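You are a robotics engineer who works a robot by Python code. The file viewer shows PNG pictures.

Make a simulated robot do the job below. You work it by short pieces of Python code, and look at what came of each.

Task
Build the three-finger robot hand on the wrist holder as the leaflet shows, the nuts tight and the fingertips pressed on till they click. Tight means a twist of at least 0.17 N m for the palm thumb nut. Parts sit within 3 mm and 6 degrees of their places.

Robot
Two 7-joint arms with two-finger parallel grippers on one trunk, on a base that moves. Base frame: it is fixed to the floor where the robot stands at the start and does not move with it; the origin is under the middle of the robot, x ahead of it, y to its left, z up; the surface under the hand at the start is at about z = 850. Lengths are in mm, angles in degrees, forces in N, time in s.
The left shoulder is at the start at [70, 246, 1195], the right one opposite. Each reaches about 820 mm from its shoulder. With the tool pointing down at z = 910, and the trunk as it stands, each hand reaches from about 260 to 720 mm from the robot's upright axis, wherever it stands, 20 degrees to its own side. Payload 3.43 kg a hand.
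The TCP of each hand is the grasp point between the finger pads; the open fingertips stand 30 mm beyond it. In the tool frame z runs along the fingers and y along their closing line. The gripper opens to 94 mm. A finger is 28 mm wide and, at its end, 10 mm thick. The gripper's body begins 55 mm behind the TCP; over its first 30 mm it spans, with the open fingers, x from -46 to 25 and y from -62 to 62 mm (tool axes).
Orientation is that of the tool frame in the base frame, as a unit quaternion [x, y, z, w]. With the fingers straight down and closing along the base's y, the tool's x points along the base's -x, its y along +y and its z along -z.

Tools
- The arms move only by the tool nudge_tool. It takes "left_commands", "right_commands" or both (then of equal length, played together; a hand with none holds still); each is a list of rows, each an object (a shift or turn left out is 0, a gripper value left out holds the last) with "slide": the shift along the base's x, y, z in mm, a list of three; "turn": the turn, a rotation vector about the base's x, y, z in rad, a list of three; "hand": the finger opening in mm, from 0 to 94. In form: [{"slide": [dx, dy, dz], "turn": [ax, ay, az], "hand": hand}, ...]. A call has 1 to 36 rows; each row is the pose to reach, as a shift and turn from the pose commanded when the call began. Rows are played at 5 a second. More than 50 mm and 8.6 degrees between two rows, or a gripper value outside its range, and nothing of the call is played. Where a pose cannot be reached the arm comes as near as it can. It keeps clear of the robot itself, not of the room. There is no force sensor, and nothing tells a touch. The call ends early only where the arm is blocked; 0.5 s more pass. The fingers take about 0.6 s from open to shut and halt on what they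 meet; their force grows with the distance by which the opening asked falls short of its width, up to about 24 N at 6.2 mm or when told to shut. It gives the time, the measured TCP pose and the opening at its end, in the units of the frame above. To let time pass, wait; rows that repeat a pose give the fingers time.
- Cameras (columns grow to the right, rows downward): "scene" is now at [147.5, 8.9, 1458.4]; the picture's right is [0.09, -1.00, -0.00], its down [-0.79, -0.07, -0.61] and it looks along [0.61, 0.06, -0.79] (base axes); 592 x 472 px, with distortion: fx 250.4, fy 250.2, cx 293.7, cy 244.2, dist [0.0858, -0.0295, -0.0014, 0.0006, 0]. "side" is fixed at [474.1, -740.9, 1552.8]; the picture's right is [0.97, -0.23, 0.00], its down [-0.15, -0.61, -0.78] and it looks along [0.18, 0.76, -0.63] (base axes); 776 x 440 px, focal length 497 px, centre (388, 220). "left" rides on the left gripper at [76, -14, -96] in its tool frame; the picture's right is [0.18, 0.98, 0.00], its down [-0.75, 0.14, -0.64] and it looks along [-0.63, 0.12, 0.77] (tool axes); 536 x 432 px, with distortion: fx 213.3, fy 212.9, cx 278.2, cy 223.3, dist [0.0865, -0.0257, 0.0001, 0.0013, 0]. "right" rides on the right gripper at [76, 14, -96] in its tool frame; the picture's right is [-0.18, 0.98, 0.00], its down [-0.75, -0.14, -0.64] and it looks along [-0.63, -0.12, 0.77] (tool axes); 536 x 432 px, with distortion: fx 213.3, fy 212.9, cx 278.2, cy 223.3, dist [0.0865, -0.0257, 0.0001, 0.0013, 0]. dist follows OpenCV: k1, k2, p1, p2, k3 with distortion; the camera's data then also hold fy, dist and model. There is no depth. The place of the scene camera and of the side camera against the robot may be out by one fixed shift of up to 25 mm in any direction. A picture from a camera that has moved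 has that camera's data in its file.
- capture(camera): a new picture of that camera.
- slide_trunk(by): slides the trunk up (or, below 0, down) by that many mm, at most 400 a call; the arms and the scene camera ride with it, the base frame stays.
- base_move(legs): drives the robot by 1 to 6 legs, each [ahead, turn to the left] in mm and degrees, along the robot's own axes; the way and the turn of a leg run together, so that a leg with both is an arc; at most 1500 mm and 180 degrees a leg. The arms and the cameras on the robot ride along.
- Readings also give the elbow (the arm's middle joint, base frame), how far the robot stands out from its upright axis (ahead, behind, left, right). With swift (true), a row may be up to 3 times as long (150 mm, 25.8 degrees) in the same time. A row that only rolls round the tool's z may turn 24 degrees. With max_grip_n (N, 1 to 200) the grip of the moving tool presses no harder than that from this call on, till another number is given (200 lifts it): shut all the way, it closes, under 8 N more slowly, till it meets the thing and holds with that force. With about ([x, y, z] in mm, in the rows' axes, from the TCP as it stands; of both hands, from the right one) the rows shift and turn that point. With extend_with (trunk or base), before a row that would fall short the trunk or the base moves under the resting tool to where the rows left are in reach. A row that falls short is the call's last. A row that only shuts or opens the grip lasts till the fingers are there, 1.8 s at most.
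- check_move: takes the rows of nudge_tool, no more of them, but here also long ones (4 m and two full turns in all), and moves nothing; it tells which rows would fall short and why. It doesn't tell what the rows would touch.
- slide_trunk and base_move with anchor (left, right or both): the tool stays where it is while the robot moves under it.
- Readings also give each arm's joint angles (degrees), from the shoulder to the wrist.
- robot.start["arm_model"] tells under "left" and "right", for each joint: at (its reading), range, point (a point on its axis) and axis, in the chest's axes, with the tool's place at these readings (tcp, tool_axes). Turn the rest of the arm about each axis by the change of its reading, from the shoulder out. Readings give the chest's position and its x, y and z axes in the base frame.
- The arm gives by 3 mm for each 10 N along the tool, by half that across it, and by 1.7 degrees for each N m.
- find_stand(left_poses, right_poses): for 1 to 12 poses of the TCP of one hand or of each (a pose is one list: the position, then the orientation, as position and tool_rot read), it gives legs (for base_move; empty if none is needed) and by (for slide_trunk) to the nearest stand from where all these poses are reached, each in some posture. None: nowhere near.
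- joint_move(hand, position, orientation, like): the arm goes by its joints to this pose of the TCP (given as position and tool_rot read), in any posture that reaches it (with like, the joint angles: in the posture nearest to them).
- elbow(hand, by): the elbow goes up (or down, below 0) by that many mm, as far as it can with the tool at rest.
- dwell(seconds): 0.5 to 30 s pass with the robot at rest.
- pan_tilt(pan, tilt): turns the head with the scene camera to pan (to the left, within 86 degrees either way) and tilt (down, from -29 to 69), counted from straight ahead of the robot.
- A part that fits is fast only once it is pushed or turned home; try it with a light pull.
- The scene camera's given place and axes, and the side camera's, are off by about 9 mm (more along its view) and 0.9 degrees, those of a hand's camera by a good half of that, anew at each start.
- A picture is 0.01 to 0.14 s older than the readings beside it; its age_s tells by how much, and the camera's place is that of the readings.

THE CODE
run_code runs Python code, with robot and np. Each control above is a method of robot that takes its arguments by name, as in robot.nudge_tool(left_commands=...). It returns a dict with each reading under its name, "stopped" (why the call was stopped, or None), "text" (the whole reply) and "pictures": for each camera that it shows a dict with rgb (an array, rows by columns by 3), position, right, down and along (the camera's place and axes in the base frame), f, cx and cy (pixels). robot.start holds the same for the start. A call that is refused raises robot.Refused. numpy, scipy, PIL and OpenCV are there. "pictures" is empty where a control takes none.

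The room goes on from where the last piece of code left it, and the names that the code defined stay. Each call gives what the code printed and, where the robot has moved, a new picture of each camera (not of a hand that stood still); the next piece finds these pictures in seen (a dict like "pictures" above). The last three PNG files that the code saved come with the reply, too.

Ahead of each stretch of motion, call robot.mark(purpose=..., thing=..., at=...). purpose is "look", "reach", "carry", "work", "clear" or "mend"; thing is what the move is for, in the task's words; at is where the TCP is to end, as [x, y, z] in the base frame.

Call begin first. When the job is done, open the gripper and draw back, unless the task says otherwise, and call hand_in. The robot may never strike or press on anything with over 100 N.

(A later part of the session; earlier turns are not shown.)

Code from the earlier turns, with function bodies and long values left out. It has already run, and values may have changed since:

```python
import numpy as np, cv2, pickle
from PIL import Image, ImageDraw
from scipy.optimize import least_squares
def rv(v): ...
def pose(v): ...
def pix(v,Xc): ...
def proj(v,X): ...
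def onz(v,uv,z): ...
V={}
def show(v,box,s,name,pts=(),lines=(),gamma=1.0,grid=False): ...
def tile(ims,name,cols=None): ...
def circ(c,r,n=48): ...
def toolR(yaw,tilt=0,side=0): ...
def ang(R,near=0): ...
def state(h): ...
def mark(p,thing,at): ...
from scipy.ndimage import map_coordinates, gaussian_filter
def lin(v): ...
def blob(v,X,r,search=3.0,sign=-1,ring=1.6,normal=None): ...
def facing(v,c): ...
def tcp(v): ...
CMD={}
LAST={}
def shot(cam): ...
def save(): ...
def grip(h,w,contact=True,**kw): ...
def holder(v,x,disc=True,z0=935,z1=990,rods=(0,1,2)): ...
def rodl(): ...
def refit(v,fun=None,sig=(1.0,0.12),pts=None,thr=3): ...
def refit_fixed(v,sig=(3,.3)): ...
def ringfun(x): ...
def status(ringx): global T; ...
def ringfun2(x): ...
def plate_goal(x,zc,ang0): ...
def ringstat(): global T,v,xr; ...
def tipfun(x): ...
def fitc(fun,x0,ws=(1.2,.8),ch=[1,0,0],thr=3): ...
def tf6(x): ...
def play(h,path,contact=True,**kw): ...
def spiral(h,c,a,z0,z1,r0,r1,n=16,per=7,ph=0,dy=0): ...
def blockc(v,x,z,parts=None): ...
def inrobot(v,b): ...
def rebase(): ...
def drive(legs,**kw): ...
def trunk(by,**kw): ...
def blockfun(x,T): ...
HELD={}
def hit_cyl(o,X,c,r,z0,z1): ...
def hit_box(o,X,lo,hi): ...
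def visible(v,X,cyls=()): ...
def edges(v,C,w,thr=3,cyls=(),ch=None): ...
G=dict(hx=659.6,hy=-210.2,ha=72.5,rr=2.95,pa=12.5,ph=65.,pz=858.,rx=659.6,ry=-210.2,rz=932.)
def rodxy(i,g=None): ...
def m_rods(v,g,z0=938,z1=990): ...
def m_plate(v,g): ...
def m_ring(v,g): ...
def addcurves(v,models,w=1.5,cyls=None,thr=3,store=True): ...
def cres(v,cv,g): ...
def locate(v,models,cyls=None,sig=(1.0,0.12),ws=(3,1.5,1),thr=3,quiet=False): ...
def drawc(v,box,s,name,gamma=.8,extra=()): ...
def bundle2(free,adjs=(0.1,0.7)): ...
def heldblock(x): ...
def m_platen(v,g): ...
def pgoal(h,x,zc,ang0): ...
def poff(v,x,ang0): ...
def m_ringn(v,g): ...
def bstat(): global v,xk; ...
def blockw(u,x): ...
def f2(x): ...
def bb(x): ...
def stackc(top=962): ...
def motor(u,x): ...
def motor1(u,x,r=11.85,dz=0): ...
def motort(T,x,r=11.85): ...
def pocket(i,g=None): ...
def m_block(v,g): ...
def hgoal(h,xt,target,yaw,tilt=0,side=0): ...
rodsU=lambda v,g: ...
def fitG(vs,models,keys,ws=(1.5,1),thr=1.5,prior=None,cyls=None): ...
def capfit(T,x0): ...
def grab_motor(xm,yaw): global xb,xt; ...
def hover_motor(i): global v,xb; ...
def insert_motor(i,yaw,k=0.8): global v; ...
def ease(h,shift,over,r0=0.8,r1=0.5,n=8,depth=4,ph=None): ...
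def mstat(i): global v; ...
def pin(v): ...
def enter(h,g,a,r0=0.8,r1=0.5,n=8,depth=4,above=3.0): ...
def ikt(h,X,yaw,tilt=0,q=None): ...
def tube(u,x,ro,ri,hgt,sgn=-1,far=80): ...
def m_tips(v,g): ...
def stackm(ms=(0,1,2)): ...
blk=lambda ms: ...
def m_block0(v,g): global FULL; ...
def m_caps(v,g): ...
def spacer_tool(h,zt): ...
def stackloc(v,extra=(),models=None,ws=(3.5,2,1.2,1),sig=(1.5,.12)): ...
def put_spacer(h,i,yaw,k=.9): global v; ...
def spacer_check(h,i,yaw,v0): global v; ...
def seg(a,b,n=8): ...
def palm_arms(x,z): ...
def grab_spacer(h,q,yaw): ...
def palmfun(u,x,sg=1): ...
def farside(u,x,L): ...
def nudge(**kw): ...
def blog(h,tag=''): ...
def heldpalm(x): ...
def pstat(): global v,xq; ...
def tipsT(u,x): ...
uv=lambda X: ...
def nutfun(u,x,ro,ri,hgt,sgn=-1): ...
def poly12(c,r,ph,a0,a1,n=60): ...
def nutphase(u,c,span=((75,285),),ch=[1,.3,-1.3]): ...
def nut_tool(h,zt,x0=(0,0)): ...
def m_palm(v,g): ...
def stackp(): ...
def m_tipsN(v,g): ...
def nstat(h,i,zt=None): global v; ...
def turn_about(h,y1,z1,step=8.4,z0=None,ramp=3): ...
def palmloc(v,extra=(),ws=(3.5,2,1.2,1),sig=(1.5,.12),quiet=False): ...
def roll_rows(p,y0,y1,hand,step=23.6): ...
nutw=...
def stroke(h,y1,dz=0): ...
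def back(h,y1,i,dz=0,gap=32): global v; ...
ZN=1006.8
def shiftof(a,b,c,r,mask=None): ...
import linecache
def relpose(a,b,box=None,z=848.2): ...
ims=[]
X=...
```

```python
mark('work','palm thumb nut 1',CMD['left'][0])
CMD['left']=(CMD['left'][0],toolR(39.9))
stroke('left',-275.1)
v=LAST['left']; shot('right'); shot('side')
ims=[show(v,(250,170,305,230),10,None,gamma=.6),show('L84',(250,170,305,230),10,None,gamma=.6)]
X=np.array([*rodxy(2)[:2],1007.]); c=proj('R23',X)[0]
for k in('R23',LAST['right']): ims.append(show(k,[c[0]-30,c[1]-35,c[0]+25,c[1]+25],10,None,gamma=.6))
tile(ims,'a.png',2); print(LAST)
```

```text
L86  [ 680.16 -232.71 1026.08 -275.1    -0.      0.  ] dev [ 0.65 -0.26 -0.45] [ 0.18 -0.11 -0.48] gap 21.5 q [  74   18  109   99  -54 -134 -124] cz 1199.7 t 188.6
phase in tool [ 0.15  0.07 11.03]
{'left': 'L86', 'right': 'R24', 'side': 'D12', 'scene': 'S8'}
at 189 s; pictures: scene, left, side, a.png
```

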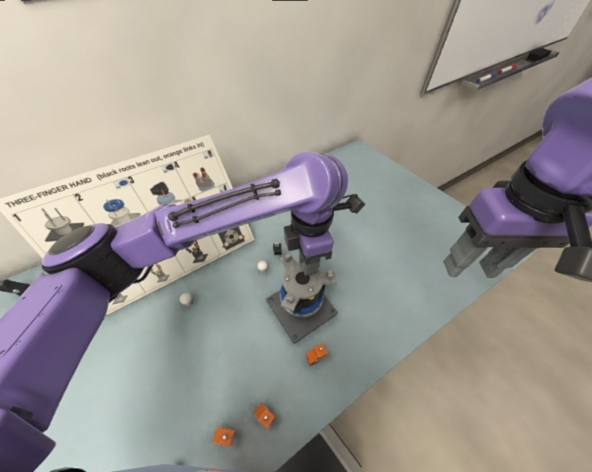

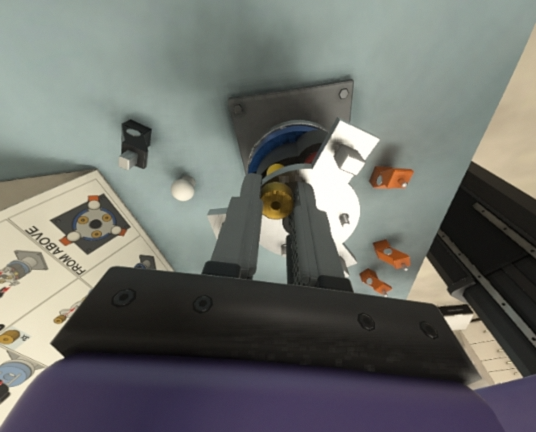

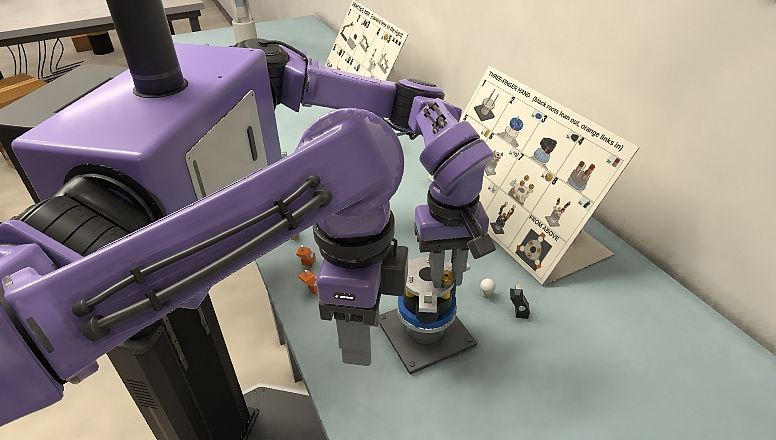

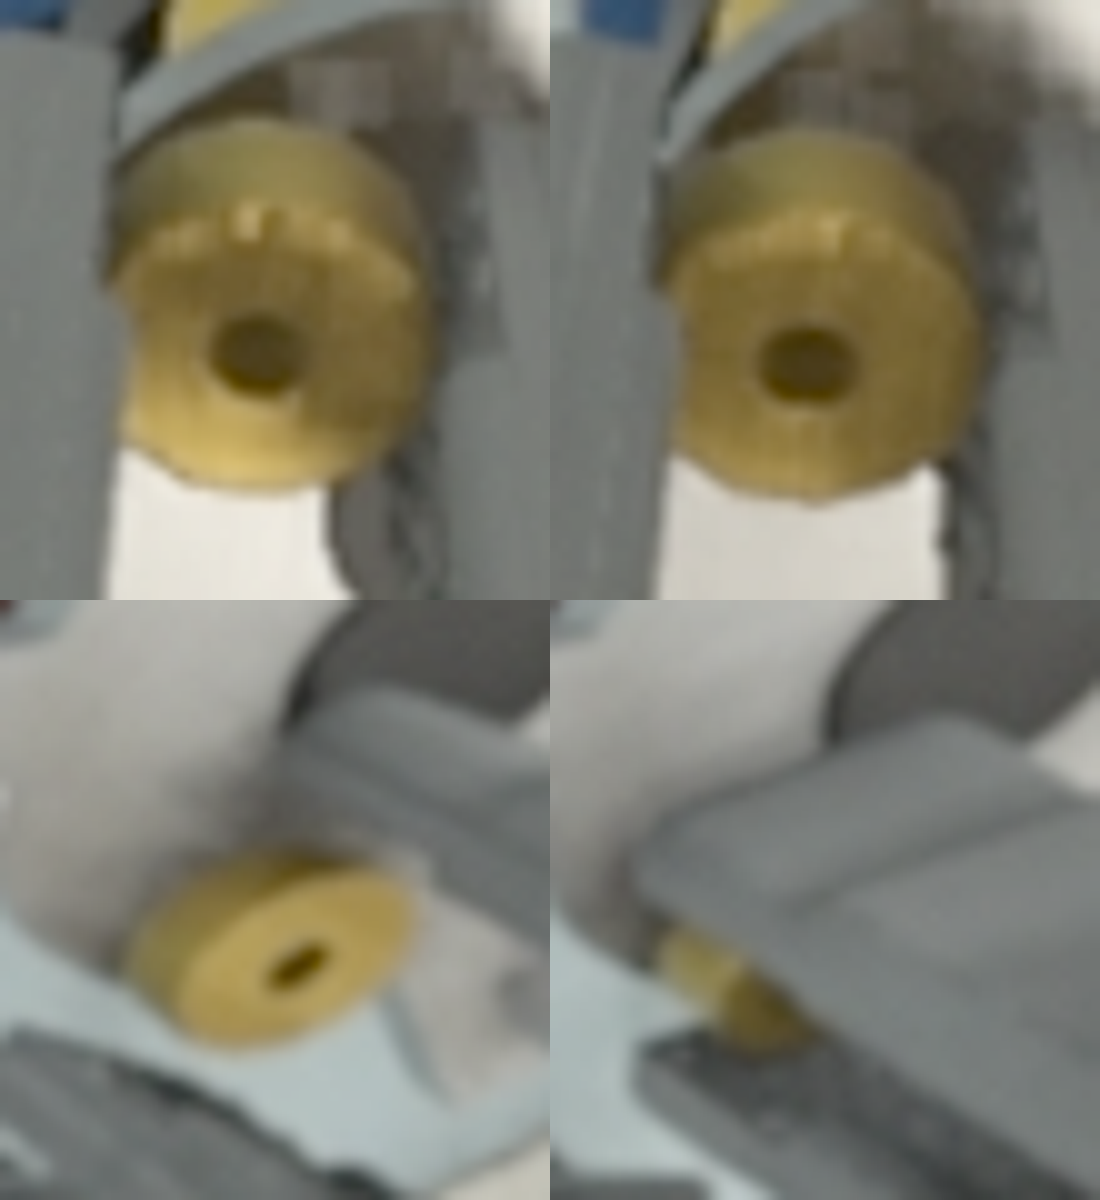

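```python
z=back('left',24.9,2)
v=LAST['left']; shot('right'); shot('side')
X=np.array([*rodxy(2)[:2],1007.]); c=proj('R23',X)[0]; ims=[]
for k in('R23',LAST['right']): ims.append(show(k,[c[0]-45,c[1]-40,c[0]+40,c[1]+25],10,None,gamma=.6))
for k in('L85',v): ims.append(show(k,[236,165,321,230],10,None,gamma=.6))
tile(ims,'a.png',2); print(LAST)
r2=LAST['right']
print('nut',shiftof('R23',r2,c+[-3,1],12))
for nm,d,r in[('peg',(-33,-10),10),('hole',(12,-27),10),('root',(-35,30),10),('ring',(-30,-33),10)]: print(nm,shiftof('R23',r2,c+d,r))
print(proj(r2,X-[0,0,1])-proj(r2,X))
```

```text
L87  [ 680.16 -232.71 1026.08   24.9    -0.      0.  ] dev [-0.34 -0.75  0.82] [-0.    0.04  0.13] gap 31.3 q [125  11  56  99 -35 -75 140] cz 1196.9 t 192.2
L87 adj [-0.27  0.21 -0.3 ] [0.99 1.35 0.06] n 96 res 0.16 tcp [ 680.69 -232.9  1026.51] [24.73 -0.35 -0.14]
nut top z [1006.71] 0.25002060862975706 61 phase [24.03  0.1  11.05]
{'left': 'L87', 'right': 'R25', 'side': 'D13', 'scene': 'S8'}
nut (array([-0.26, -0.64]), np.float64(5.20402034699784))
peg (array([ 0.03, -0.02]), np.float64(3.520226268983084))
hole (array([ 1.44, -0.55]), np.float64(9.103689091110315))
root (array([-0.04, -0.04]), np.float64(1.5057351591759334))
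ring (array([0.01, 0.01]), np.float64(2.287848563665652))
[[-0.63 -0.38]]
at 192 s; pictures: scene, left, side, a.png
```

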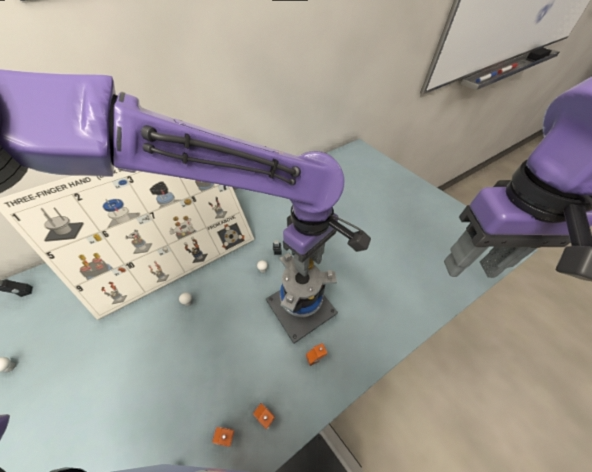

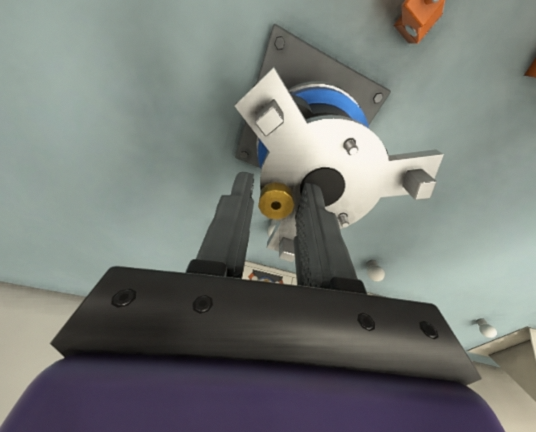

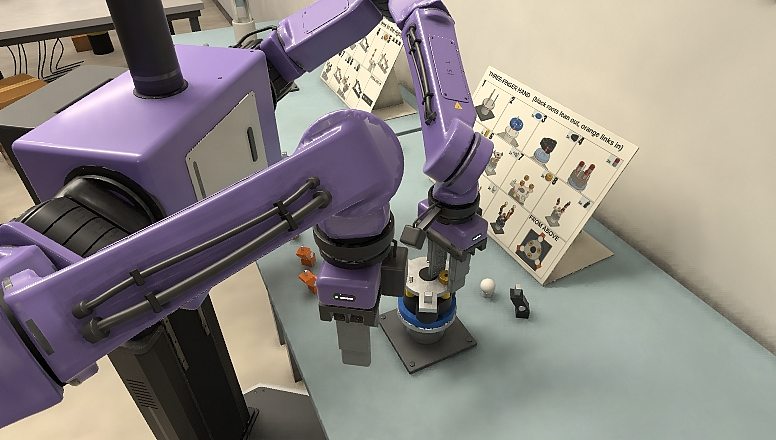

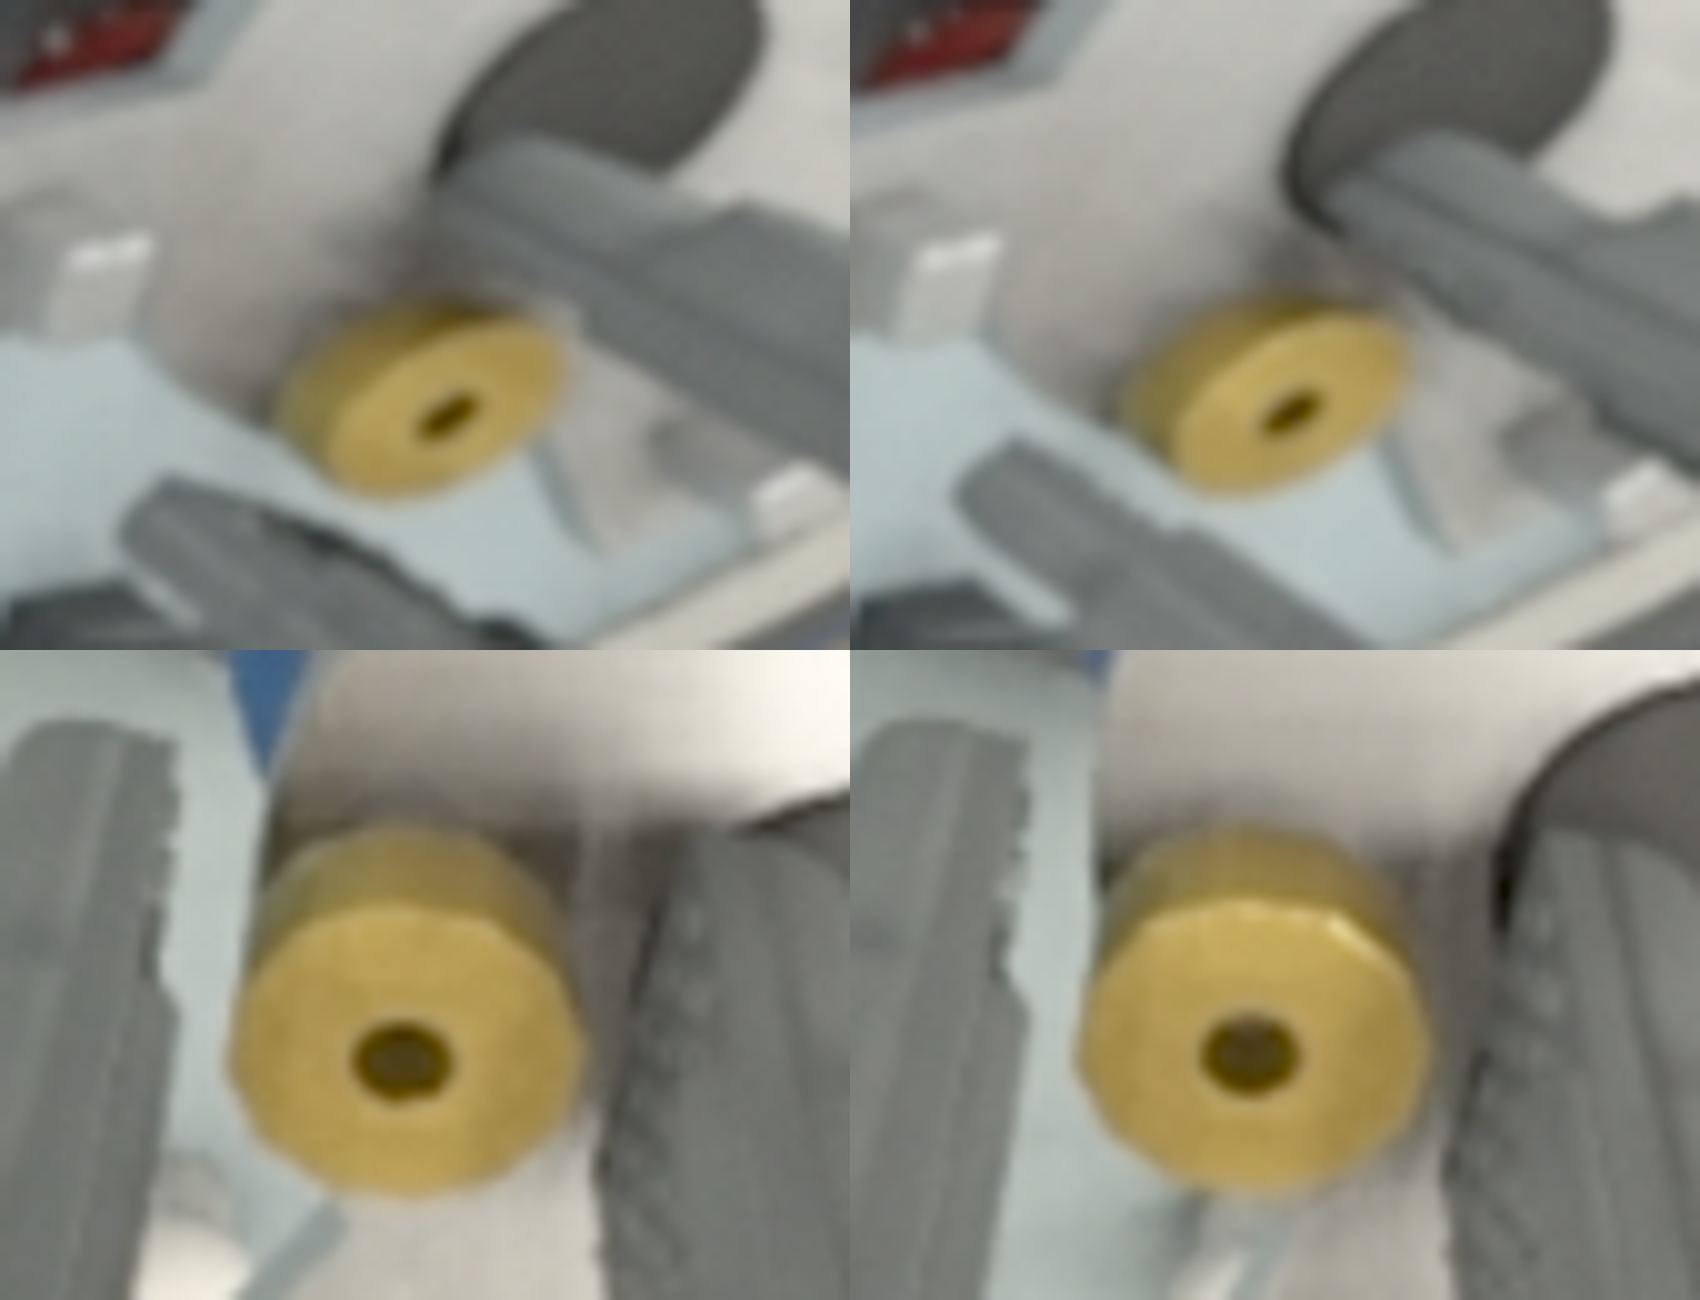

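```python
def pmod(a): return (a+15)%30-15
def stroke(h,y1):
    s0=state(h); p=s0[:3]; a=list(s0[3:]); rows=[[*p,*a,0]]
    n=int(np.ceil(abs(y1-s0[3])/23.6)); rows+=[[*p,s0[3]+(y1-s0[3])*k/n,a[1],a[2],0] for k in range(1,n+1)]
    play(h,rows); v=LAST[h]; ph=nutphase(v+'t',[0,0,s0[2]-ZN],((135,225),(-45,45)))
    lag=ang(V[v]['tR'],y1)[0]-y1; lag2=ang(tcp(v)[1],y1)[0]-y1
    print('  phase in tool',round(pmod(ph[0]),1),round(ph[1],2),'lag',round(lag,2),round(lag2,2),'gap',V[v]['gap']); return pmod(ph[0]),lag,V[v]['gap']
def rsink(ref,i,cam='right'):
    n=shot(cam); X=np.array([*rodxy(i)[:2],1006.]); c=proj(ref,X)[0]; d=proj(ref,X-[0,0,1])[0]-c
    s,e=shiftof(ref,n,c,6); print('  ',n,'shift',s,'sink',round(s@d/(d@d),2),round(e,1)); return s@d/(d@d)
ZN=1006.3
for y1,yb in[(-290.1,39.9),(-305.1,24.9)]:
    ph,lag,gp=stroke('left',y1)
    if abs(ph)>6 or gp>21.9 or lag>.35: break
    ZN=back('left',yb,2)-.6; rsink('R23',2)
```

```text
L88  [ 680.16 -232.71 1026.08 -290.1    -0.      0.  ] dev [-0.02  0.16 -0.93] [-0.05 -0.29 -0.39] gap 21.3 q [  72   17  112   99  -53 -138 -136] cz 1196.9 t 195.9
  phase in tool -0.7 0.07 lag -0.42 -0.39 gap 21.3
L89  [ 680.16 -232.71 1026.08   39.9    -0.      0.  ] dev [ 1.29 -0.82  1.25] [ 0.08  0.   -0.11] gap 31.7 q [128   9  54  99 -32 -72 152] cz 1197.4 t 199.7
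L89 adj [-0.24  0.22 -0.05] [-0.47  0.47  0.22] n 92 res 0.13 tcp [ 680.66 -233.51 1027.11] [39.74 -0.27  0.02]
nut top z [1006.] 0.22551590549945066 61 phase [10.7   0.08 11.01]
   R26 shift [-0.87 -0.81] sink 1.59 1.9
L90  [ 680.16 -232.71 1026.08 -305.1    -0.      0.  ] dev [-0.56  0.61  0.57] [-0.24 -0.09  0.01] gap 21.6 q [  69   16  114   99  -52 -142 -149] cz 1199.7 t 203.7
  phase in tool -4.1 0.06 lag 0.02 0.01 gap 21.6
L91  [ 680.16 -232.71 1026.08   24.9    -0.      0.  ] dev [-0.2   0.11  0.38] [-0.04 -0.03 -0.07] gap 31.7 q [125  11  56  99 -35 -75 140] cz 1198.3 t 207.5
L91 adj [-0.18  0.14 -0.18] [0.63 0.43 0.1 ] n 96 res 0.16 tcp [ 680.49 -232.67 1026.27] [24.65 -0.19 -0.15]
nut top z [1005.33] 0.2529674326342529 61 phase [ 1.08  0.12 10.97]
   R27 shift [-0.04 -2.2 ] sink 1.6 14.1
at 208 s; pictures: scene, side
```

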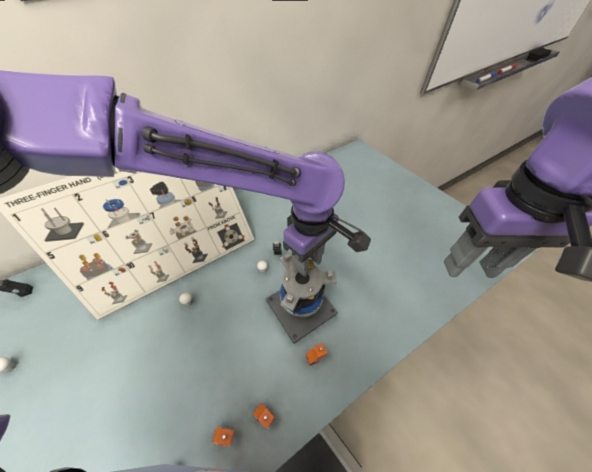

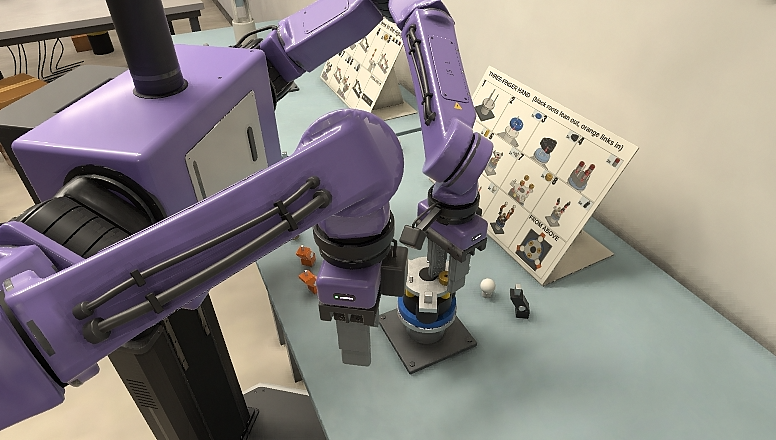

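```python
X=np.array([*rodxy(2)[:2],1007.]); c=proj('R23',X)[0]; ims=[]
for k in('R25','R26','R27'): ims.append(show(k,[c[0]-40,c[1]-35,c[0]+25,c[1]+20],10,None,gamma=.6))
for k in('L87','L90','L91'): ims.append(show(k,[245,172,310,227],10,None,gamma=.6))
tile(ims,'a.png',3)
for k in ['L86','L88','L90']:
    HELD[k]=[([0,0],13,18,35)]; palmloc(k)
def rsink(ref,i,n=None,cam='right',z=1006.):
    n=n or shot(cam); X=np.array([*rodxy(i)[:2],z]); c=proj(ref,X)[0]; d=proj(ref,X-[0,0,1])[0]-c
    b0=blob(ref,X,3,3)[0]; b1=blob(n,X,3,3)[0]; s=b1-b0
    print('  ',n,'shift',s,'sink',round(s@d/(d@d),2)); return s@d/(d@d)
for n in('R25','R26','R27'): rsink('R23',2,n)
```

```text
L86 adj [-0.01  0.03  0.01] [-0.38  2.18 -0.09] n 46 res 0.28 tcp [ 680.37 -230.8  1025.54] [84.43  0.17 -0.06]
L88 adj [-0.01  0.31  0.34] [ 2.09 -0.93  0.77] n 48 res 0.11 tcp [ 681.26 -233.44 1025.83] [69.85 -0.07  0.  ]
L90 adj [-0.18  0.25  0.25] [ 2.36 -0.21  0.6 ] n 84 res 0.13 tcp [ 681.23 -232.47 1026.9 ] [55.17 -0.43 -0.11]
   R25 shift [-0.57 -0.42] sink 0.97
   R26 shift [-1.01 -0.78] sink 1.73
   R27 shift [-1.49 -0.82] sink 2.32
at 208 s; pictures: a.png
```

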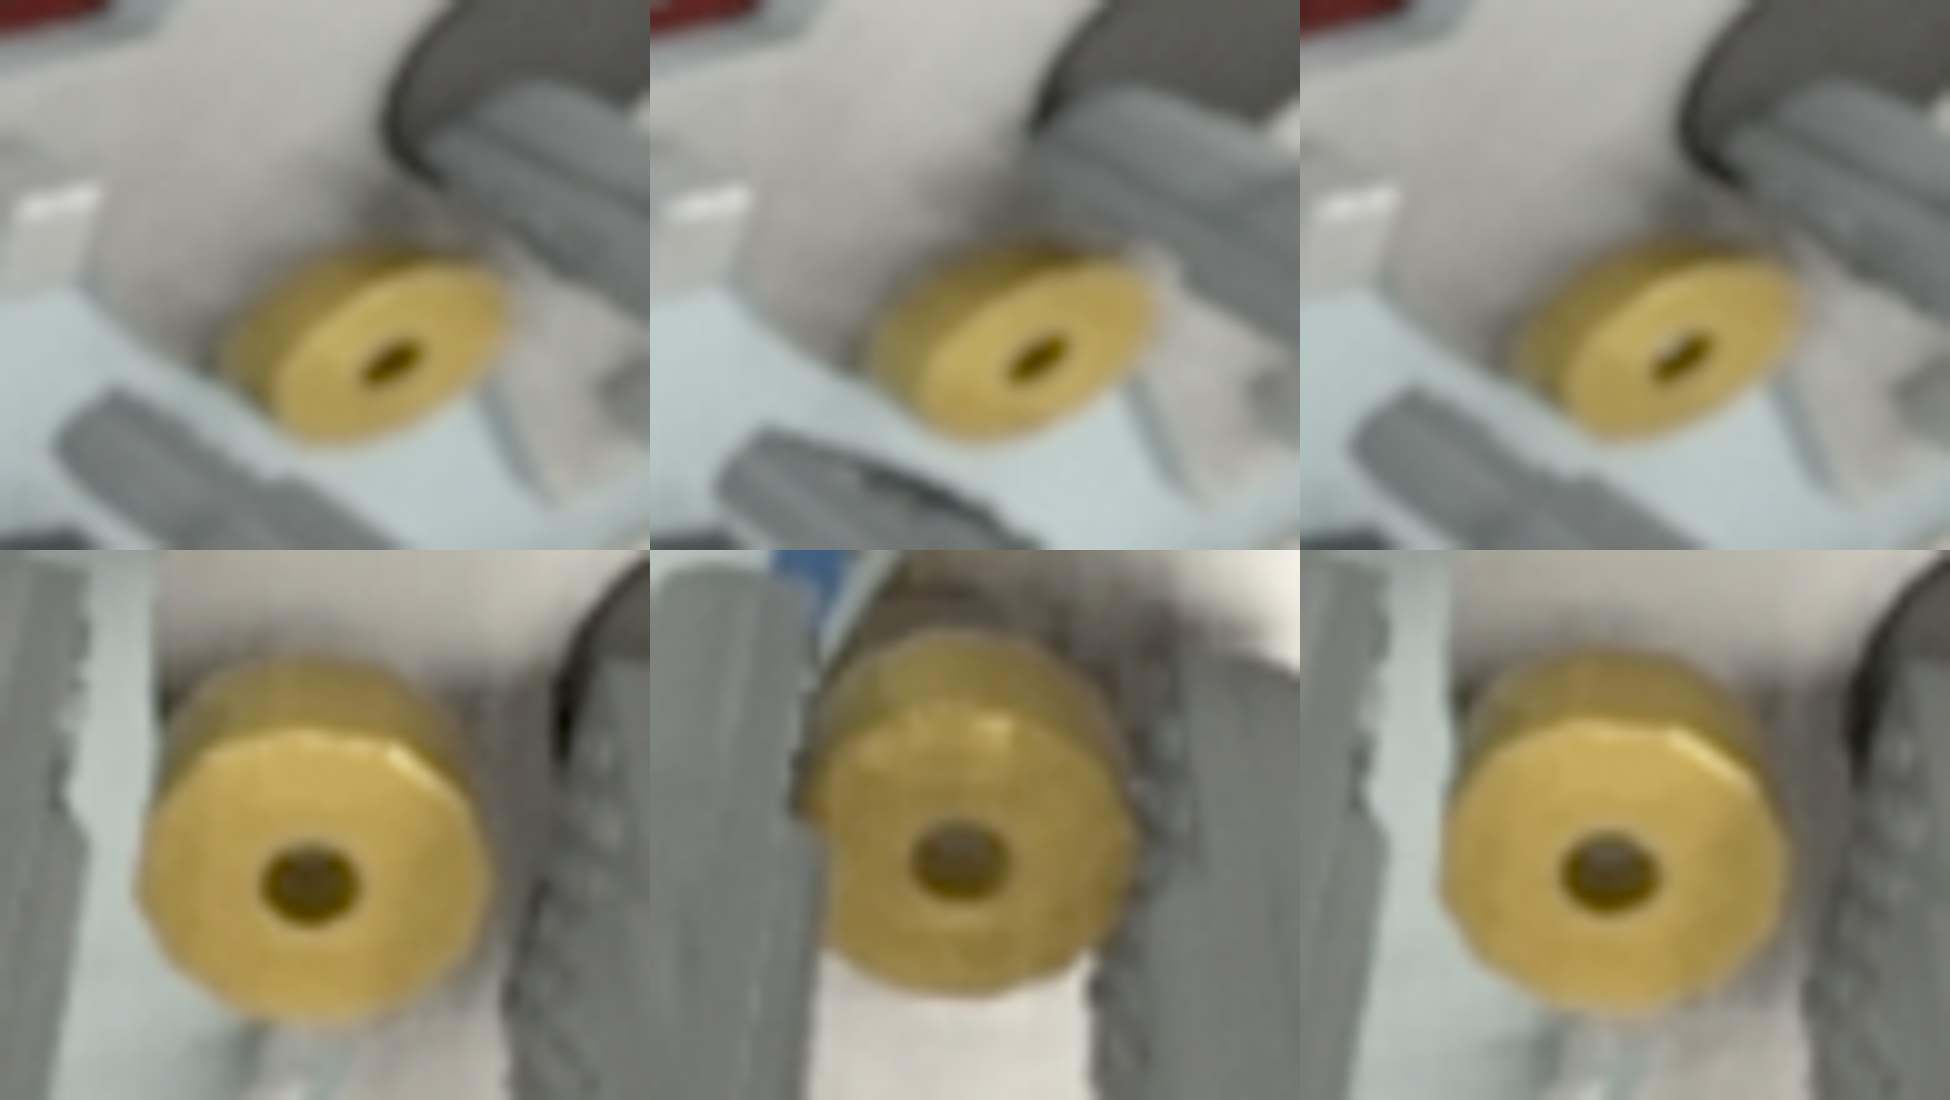

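```python
def relrot(a,b,zs=848.2,vmax=262,mask=None):
    """small relative pose of two hand views from table features; returns turn of b against a (deg, base axes) and shift"""
    A=cv2.cvtColor(V[a]['rgb'],cv2.COLOR_RGB2GRAY);B=cv2.cvtColor(V[b]['rgb'],cv2.COLOR_RGB2GRAY)
    p=cv2.goodFeaturesToTrack(A,400,0.004,5); q,st,er=cv2.calcOpticalFlowPyrLK(A,B,p,None,winSize=(13,13),maxLevel=2)
    p=p[:,0];q=q[:,0]; ok=(st[:,0]==1)&(p[:,1]<vmax)&~((p[:,0]>190)&(p[:,0]<372)&(p[:,1]>160))&(np.linalg.norm(q-p,axis=1)<6)
    p=p[ok];q=q[ok]; X=onz(a,p,zs+15); c=np.array([G['hx'],G['hy']])
    Xp=onz(a,p,992); top=np.linalg.norm(Xp[:,:2]-c,axis=1)<76; X[top]=Xp[top]
    R,t=pose(V[a]); piv=tcp(a)[0]
    def f(x):
        Q=rv(np.radians(x[:3])); return np.r_[(pix(V[a],(X-(piv+Q@(t-piv)+x[3:]))@(Q@R))-q).ravel()/.1,x[:2]/.2,x[3:]/1.]
    s=least_squares(f,np.zeros(6),loss='cauchy',f_scale=1.); return s.x,len(p)
h='left'; s0=state(h); p=s0[:3]
mark('work','palm thumb nut 1',p)
play(h,[[*p,24.9,0,0,0]]+[[*p,y,0,0,0] for y in np.linspace(24.9,-34,8)[1:]]); a=LAST[h]
print(nutphase(a+'t',[0,0,p[2]-1005],((135,225),(-45,45))))
grip(h,34); b=LAST[h]
print(relrot(a,b)); HELD[b]=[]; palmloc(b); nutw(b,2,1005.3)
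tile([show(k,[235,165,320,230],9,None,gamma=.6) for k in(a,b)],'a.png')
```

```text
L92  [ 680.16 -232.71 1026.08  -34.     -0.      0.  ] dev [ 1.06 -0.15  1.72] [0.02 0.01 0.13] gap 21.5 q [114  16  68  99 -43 -86  91] cz 1197.9 t 209.9
(np.float64(27.393864977594205), np.float64(0.10383260129839612), np.float64(11.121838476792366))
L93  [ 680.16 -232.71 1026.08  -34.     -0.      0.  ] dev [-1.01  0.99  1.68] [ 0.01 -0.06 -0.38] gap 33.5 q [114  16  68  99 -43 -86  91] cz 1197.9 t 210.4
(array([-0.01, -0.02, -0.63, -0.84,  0.14, -0.06]), 174)
L93 adj [-0.14  0.29  0.06] [ 1.48 -0.05 -0.74] n 100 res 0.13 tcp [ 680.18 -231.93 1026.75] [-34.33  -0.11  -0.24]
nut top z [1004.09] 0.4382167061736816 44 phase [ 1.06  0.09 11.27]
at 210 s; pictures: scene, left, side, a.png
```

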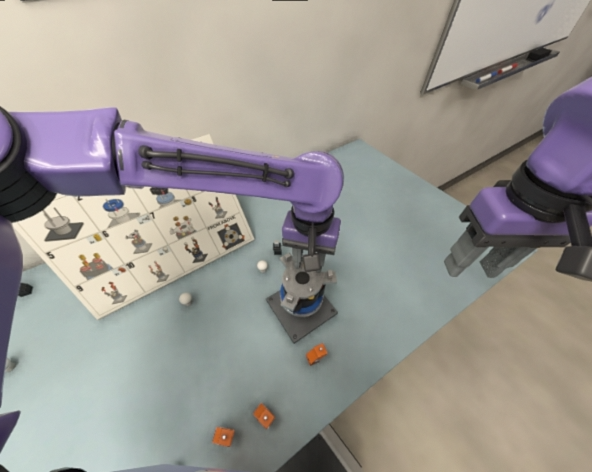

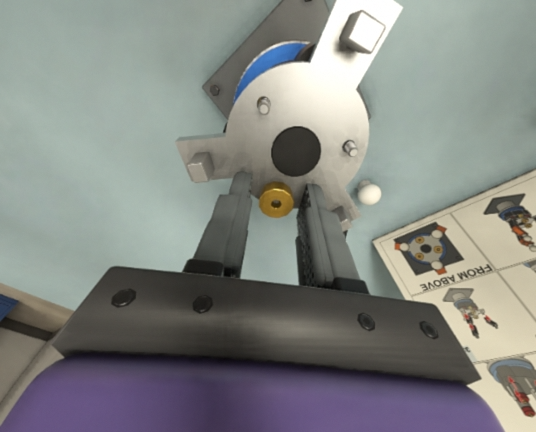

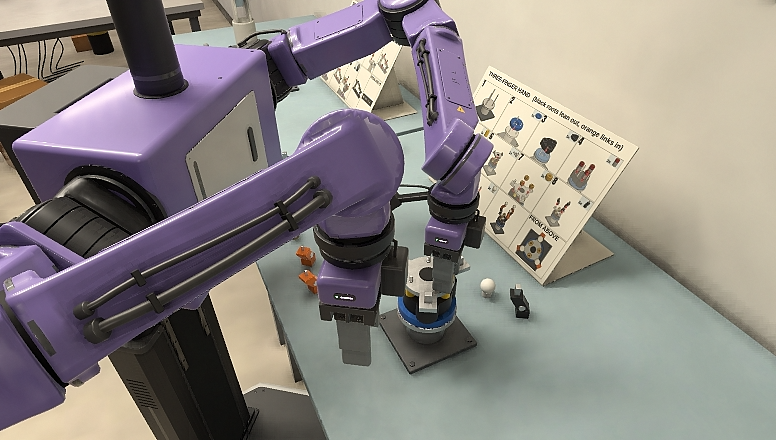

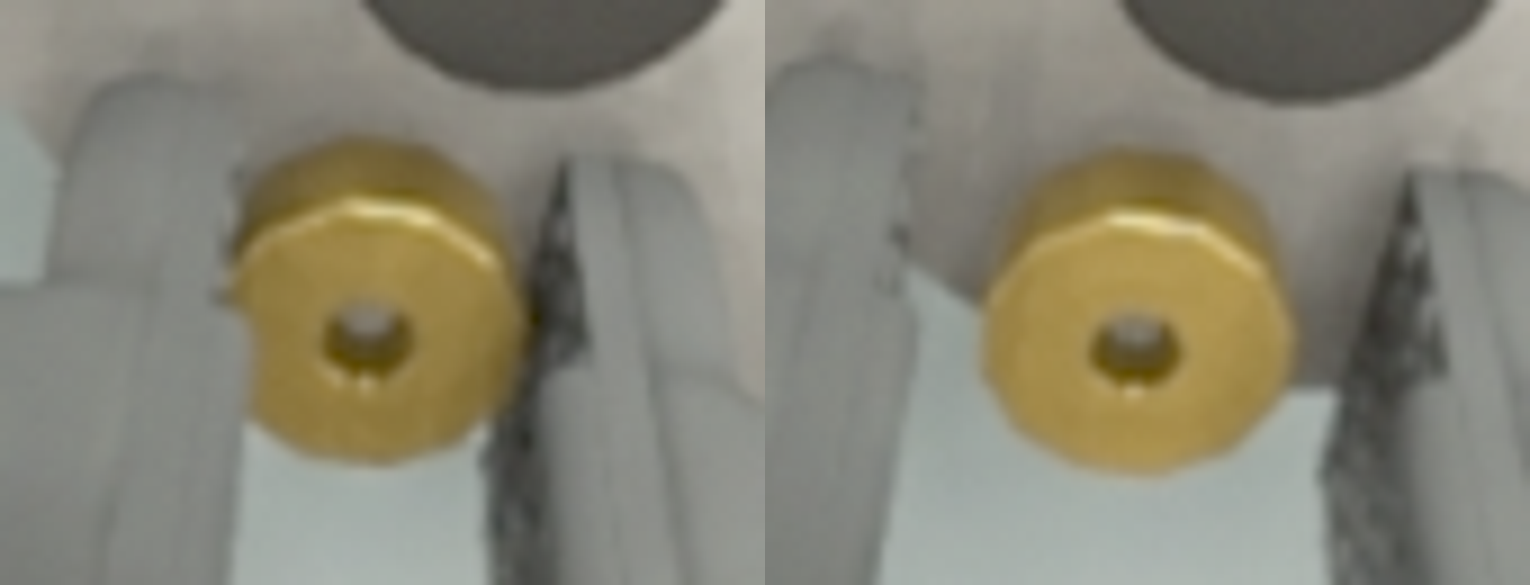

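```python
shot('side'); shot('scene'); shot('right')
def boxl(p,R,lo,hi):
    C=np.array([[x,y,z] for x in(lo[0],hi[0]) for y in(lo[1],hi[1]) for z in(lo[2],hi[2])],float)@R.T+p
    return [C[[a,b]] for a,b in[(0,1),(2,3),(4,5),(6,7),(0,2),(1,3),(4,6),(5,7),(0,4),(1,5),(2,6),(3,7)]]
L=[]
for h in('left','right'):
    p,R=CMD[h]; L+=boxl(p,R,[-46,-62,-85],[25,62,-55]); L+=[circ([0,0,-135],45)@R.T+p]
show(LAST['side'],(280,90,520,380),4.5,'a.png',lines=L,gamma=.7)
show(LAST['scene'],(250,80,592,300),4.5,'b.png',lines=L,gamma=.7)
show(LAST['right'],(0,0,536,432),2,'c.png',lines=L[:13],gamma=.7)
save()
```

```text
at 210 s; pictures: a.png, b.png, c.png
```

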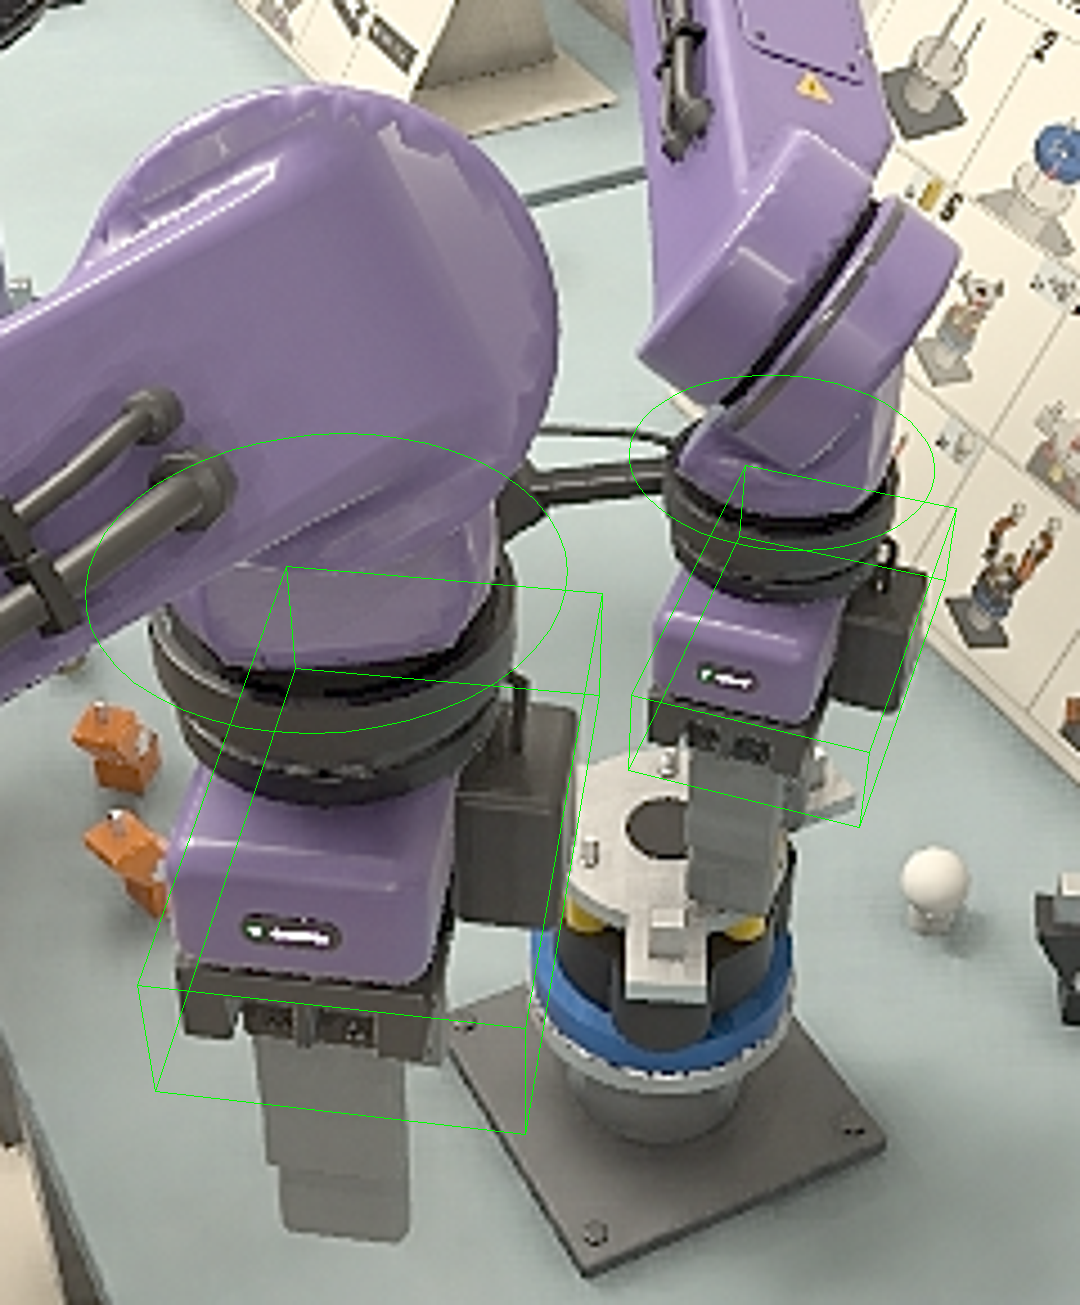

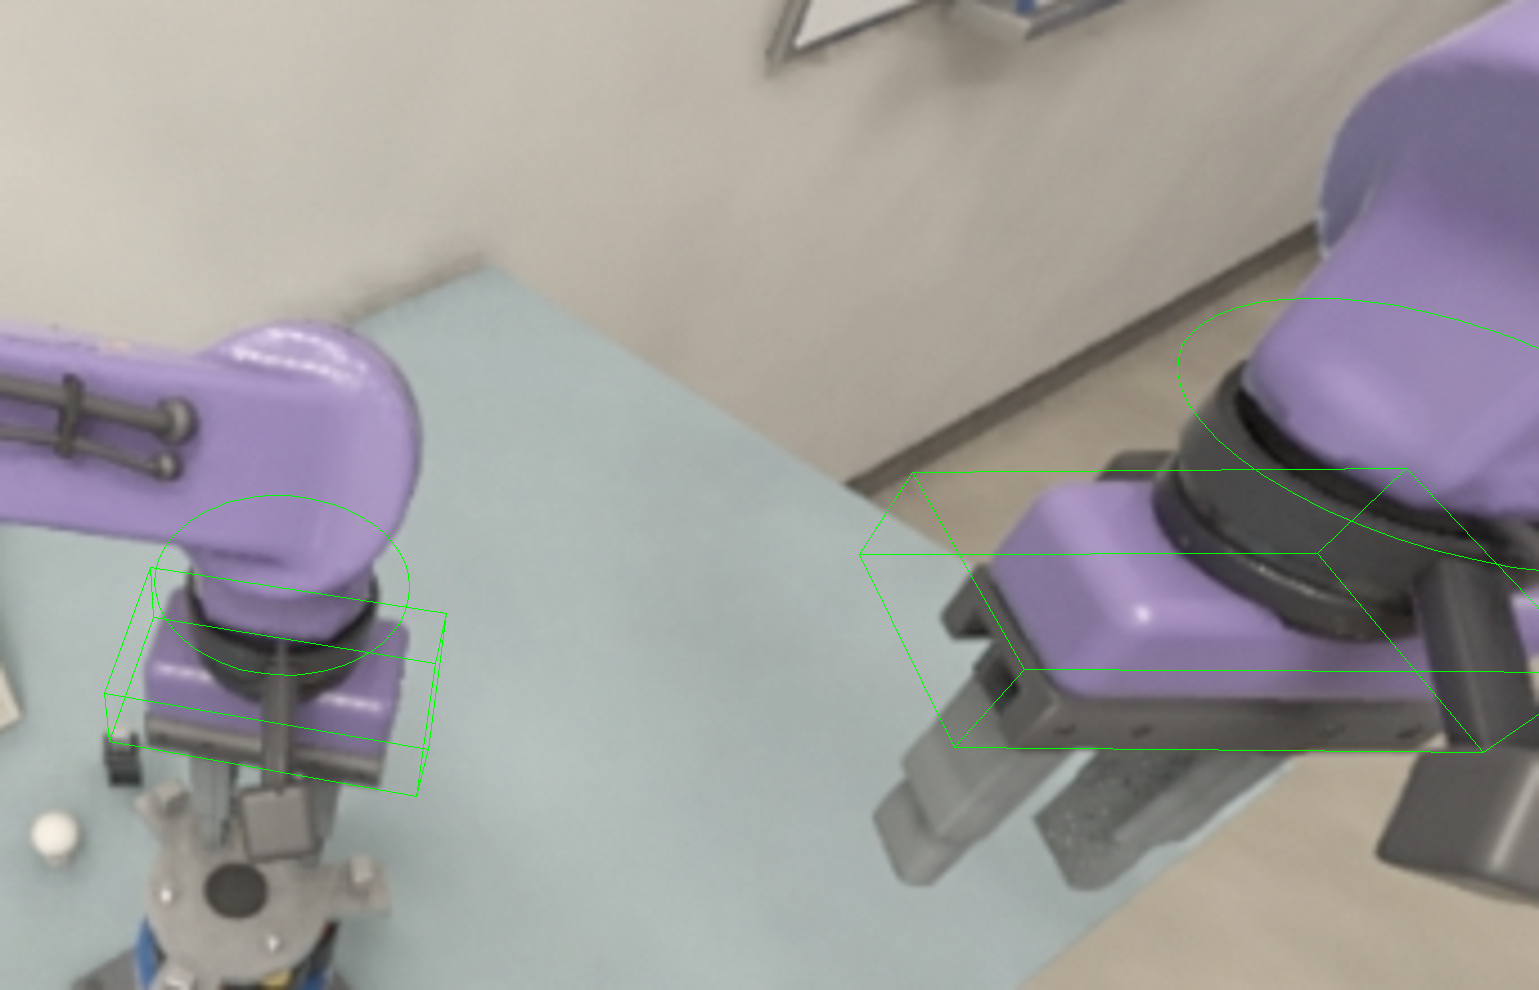

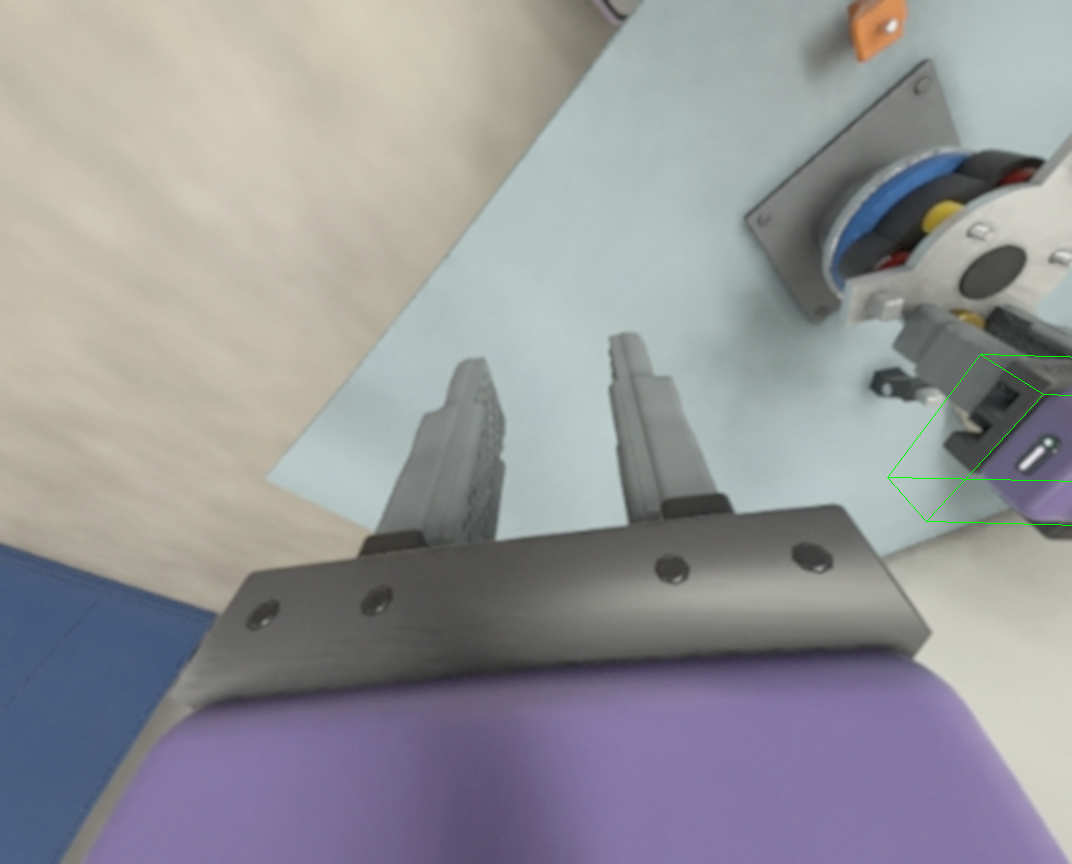

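```python
def bestviews(X,n=8,margin=12,skip=()):
    o=[]
    for k,w in V.items():
        if k.endswith('t') or k=='tmp' or k in skip or 'rgb' not in w: continue
        R,t=pose(w); Xc=(np.array(X,float)-t)@R
        if Xc[2]<20 or np.hypot(*Xc[:2])/Xc[2]>1.6: continue
        u=proj(k,X)[0]; H,Wd=w['rgb'].shape[:2]
        if not(margin<u[0]<Wd-margin and margin<u[1]<H-margin): continue
        if w['cam'] in('left','right'):
            try:
                if not visible(k,np.array([X],float))[0]: continue
            except Exception: pass
        d=np.linalg.norm(Xc); o.append((w['K'][0,0]/d*(d/Xc[2])**1.3,k,round(facing(k,X)),round(np.degrees(np.arcsin((t[2]-X[2])/d)))))
    o.sort(reverse=True); return o[:n]
def upright(k,X,half=45,px=400,gamma=.55,lines=(),pts=()):
    """virtual upright close-up of view k towards X"""
    R,t=pose(V[k]); X=np.array(X,float); a=X-t; d=np.linalg.norm(a); a/=d; r=np.cross(a,[0,0,1.]); r/=np.linalg.norm(r); dn=np.cross(a,r)
    g=(np.arange(px)+.5-px/2)*2*half/px; P=X+g[None,:,None]*r+g[:,None,None]*dn
    u=proj(k,P.reshape(-1,3)).reshape(px,px,2).astype(np.float32)
    im=cv2.remap(V[k]['rgb'],u[...,0],u[...,1],cv2.INTER_CUBIC); im=Image.fromarray((255*(im/255.)**gamma).astype(np.uint8)); D=ImageDraw.Draw(im)
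    def T(Y):
        Y=np.atleast_2d(np.array(Y,float))-t; Y=Y*(d/(Y@a))[:,None]; return np.c_[Y@r,Y@dn]*px/2/half+px/2-.5
    for Ln in lines: D.line([tuple(q) for q in T(Ln)],fill=(0,255,0))
    for q in (T(pts) if len(pts) else []): D.line([q[0]-3,q[1],q[0]+3,q[1]],fill=(255,0,255)); D.line([q[0],q[1]-3,q[0],q[1]+3],fill=(255,0,255))
    D.text((3,3),'%s az%d el%d'%(k,facing(k,X),np.degrees(np.arcsin(-a[2]))),fill=(255,255,0))
    UP[k]=lambda p:proj(k,X+((p[0]+.5-px/2)*r+(p[1]+.5-px/2)*dn)*2*half/px)[0]
    return im
UP={}
for nm,X in[('a',[464,345,882]),('b',[963,423,882]),('c',[850,-215,882])]:
    B=bestviews(X,12); print(nm,[(round(b[0],2),)+b[1:] for b in B])
    tile([upright(b[1],X,48,400) for b in B],nm+'.png',4)
```

```text
a [(np.float64(1.7), 'L25', -111, 31), (np.float64(1.69), 'L26', -111, 31), (np.float64(1.37), 'L24', -111, 40), (np.float64(0.72), 'L0', -83, 65), (np.float64(0.58), 'S2', -109, 52), (np.float64(0.58), 'S1', -110, 52), (np.float64(0.58), 'S3', -110, 53), (np.float64(0.57), 'S5', -110, 53), (np.float64(0.57), 'S4', -110, 53), (np.float64(0.57), 'L47', -78, 21), (np.float64(0.56), 'L46', -78, 21), (np.float64(0.55), 'L45', -78, 22)]
b [(np.float64(0.98), 'L50', 176, 44), (np.float64(0.88), 'tmp2', -150, 39), (np.float64(0.88), 'L42', -150, 39), (np.float64(0.49), 'L1', -124, 39), (np.float64(0.44), 'S8', -136, 36), (np.float64(0.44), 'S7', -136, 37), (np.float64(0.44), 'S9', -136, 37), (np.float64(0.42), 'D1r', -115, 30), (np.float64(0.39), 'R3', -128, 28), (np.float64(0.36), 'D9', -113, 28), (np.float64(0.36), 'D8', -113, 28), (np.float64(0.36), 'D7', -113, 28)]
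c [(np.float64(1.03), 'L35', 129, 37), (np.float64(1.0), 'L86', -151, 51), (np.float64(0.88), 'L56', 156, 45), (np.float64(0.88), 'L55', 156, 45), (np.float64(0.87), 'L82', -153, 49), (np.float64(0.87), 'L81', -153, 49), (np.float64(0.86), 'L88', -153, 49), (np.float64(0.86), 'L84', -153, 49), (np.float64(0.83), 'L49', -173, 38), (np.float64(0.83), 'L48', -173, 38), (np.float64(0.82), 'L54', 156, 48), (np.float64(0.79), 'L53', 155, 49)]
at 210 s; pictures: a.png, b.png, c.png
```

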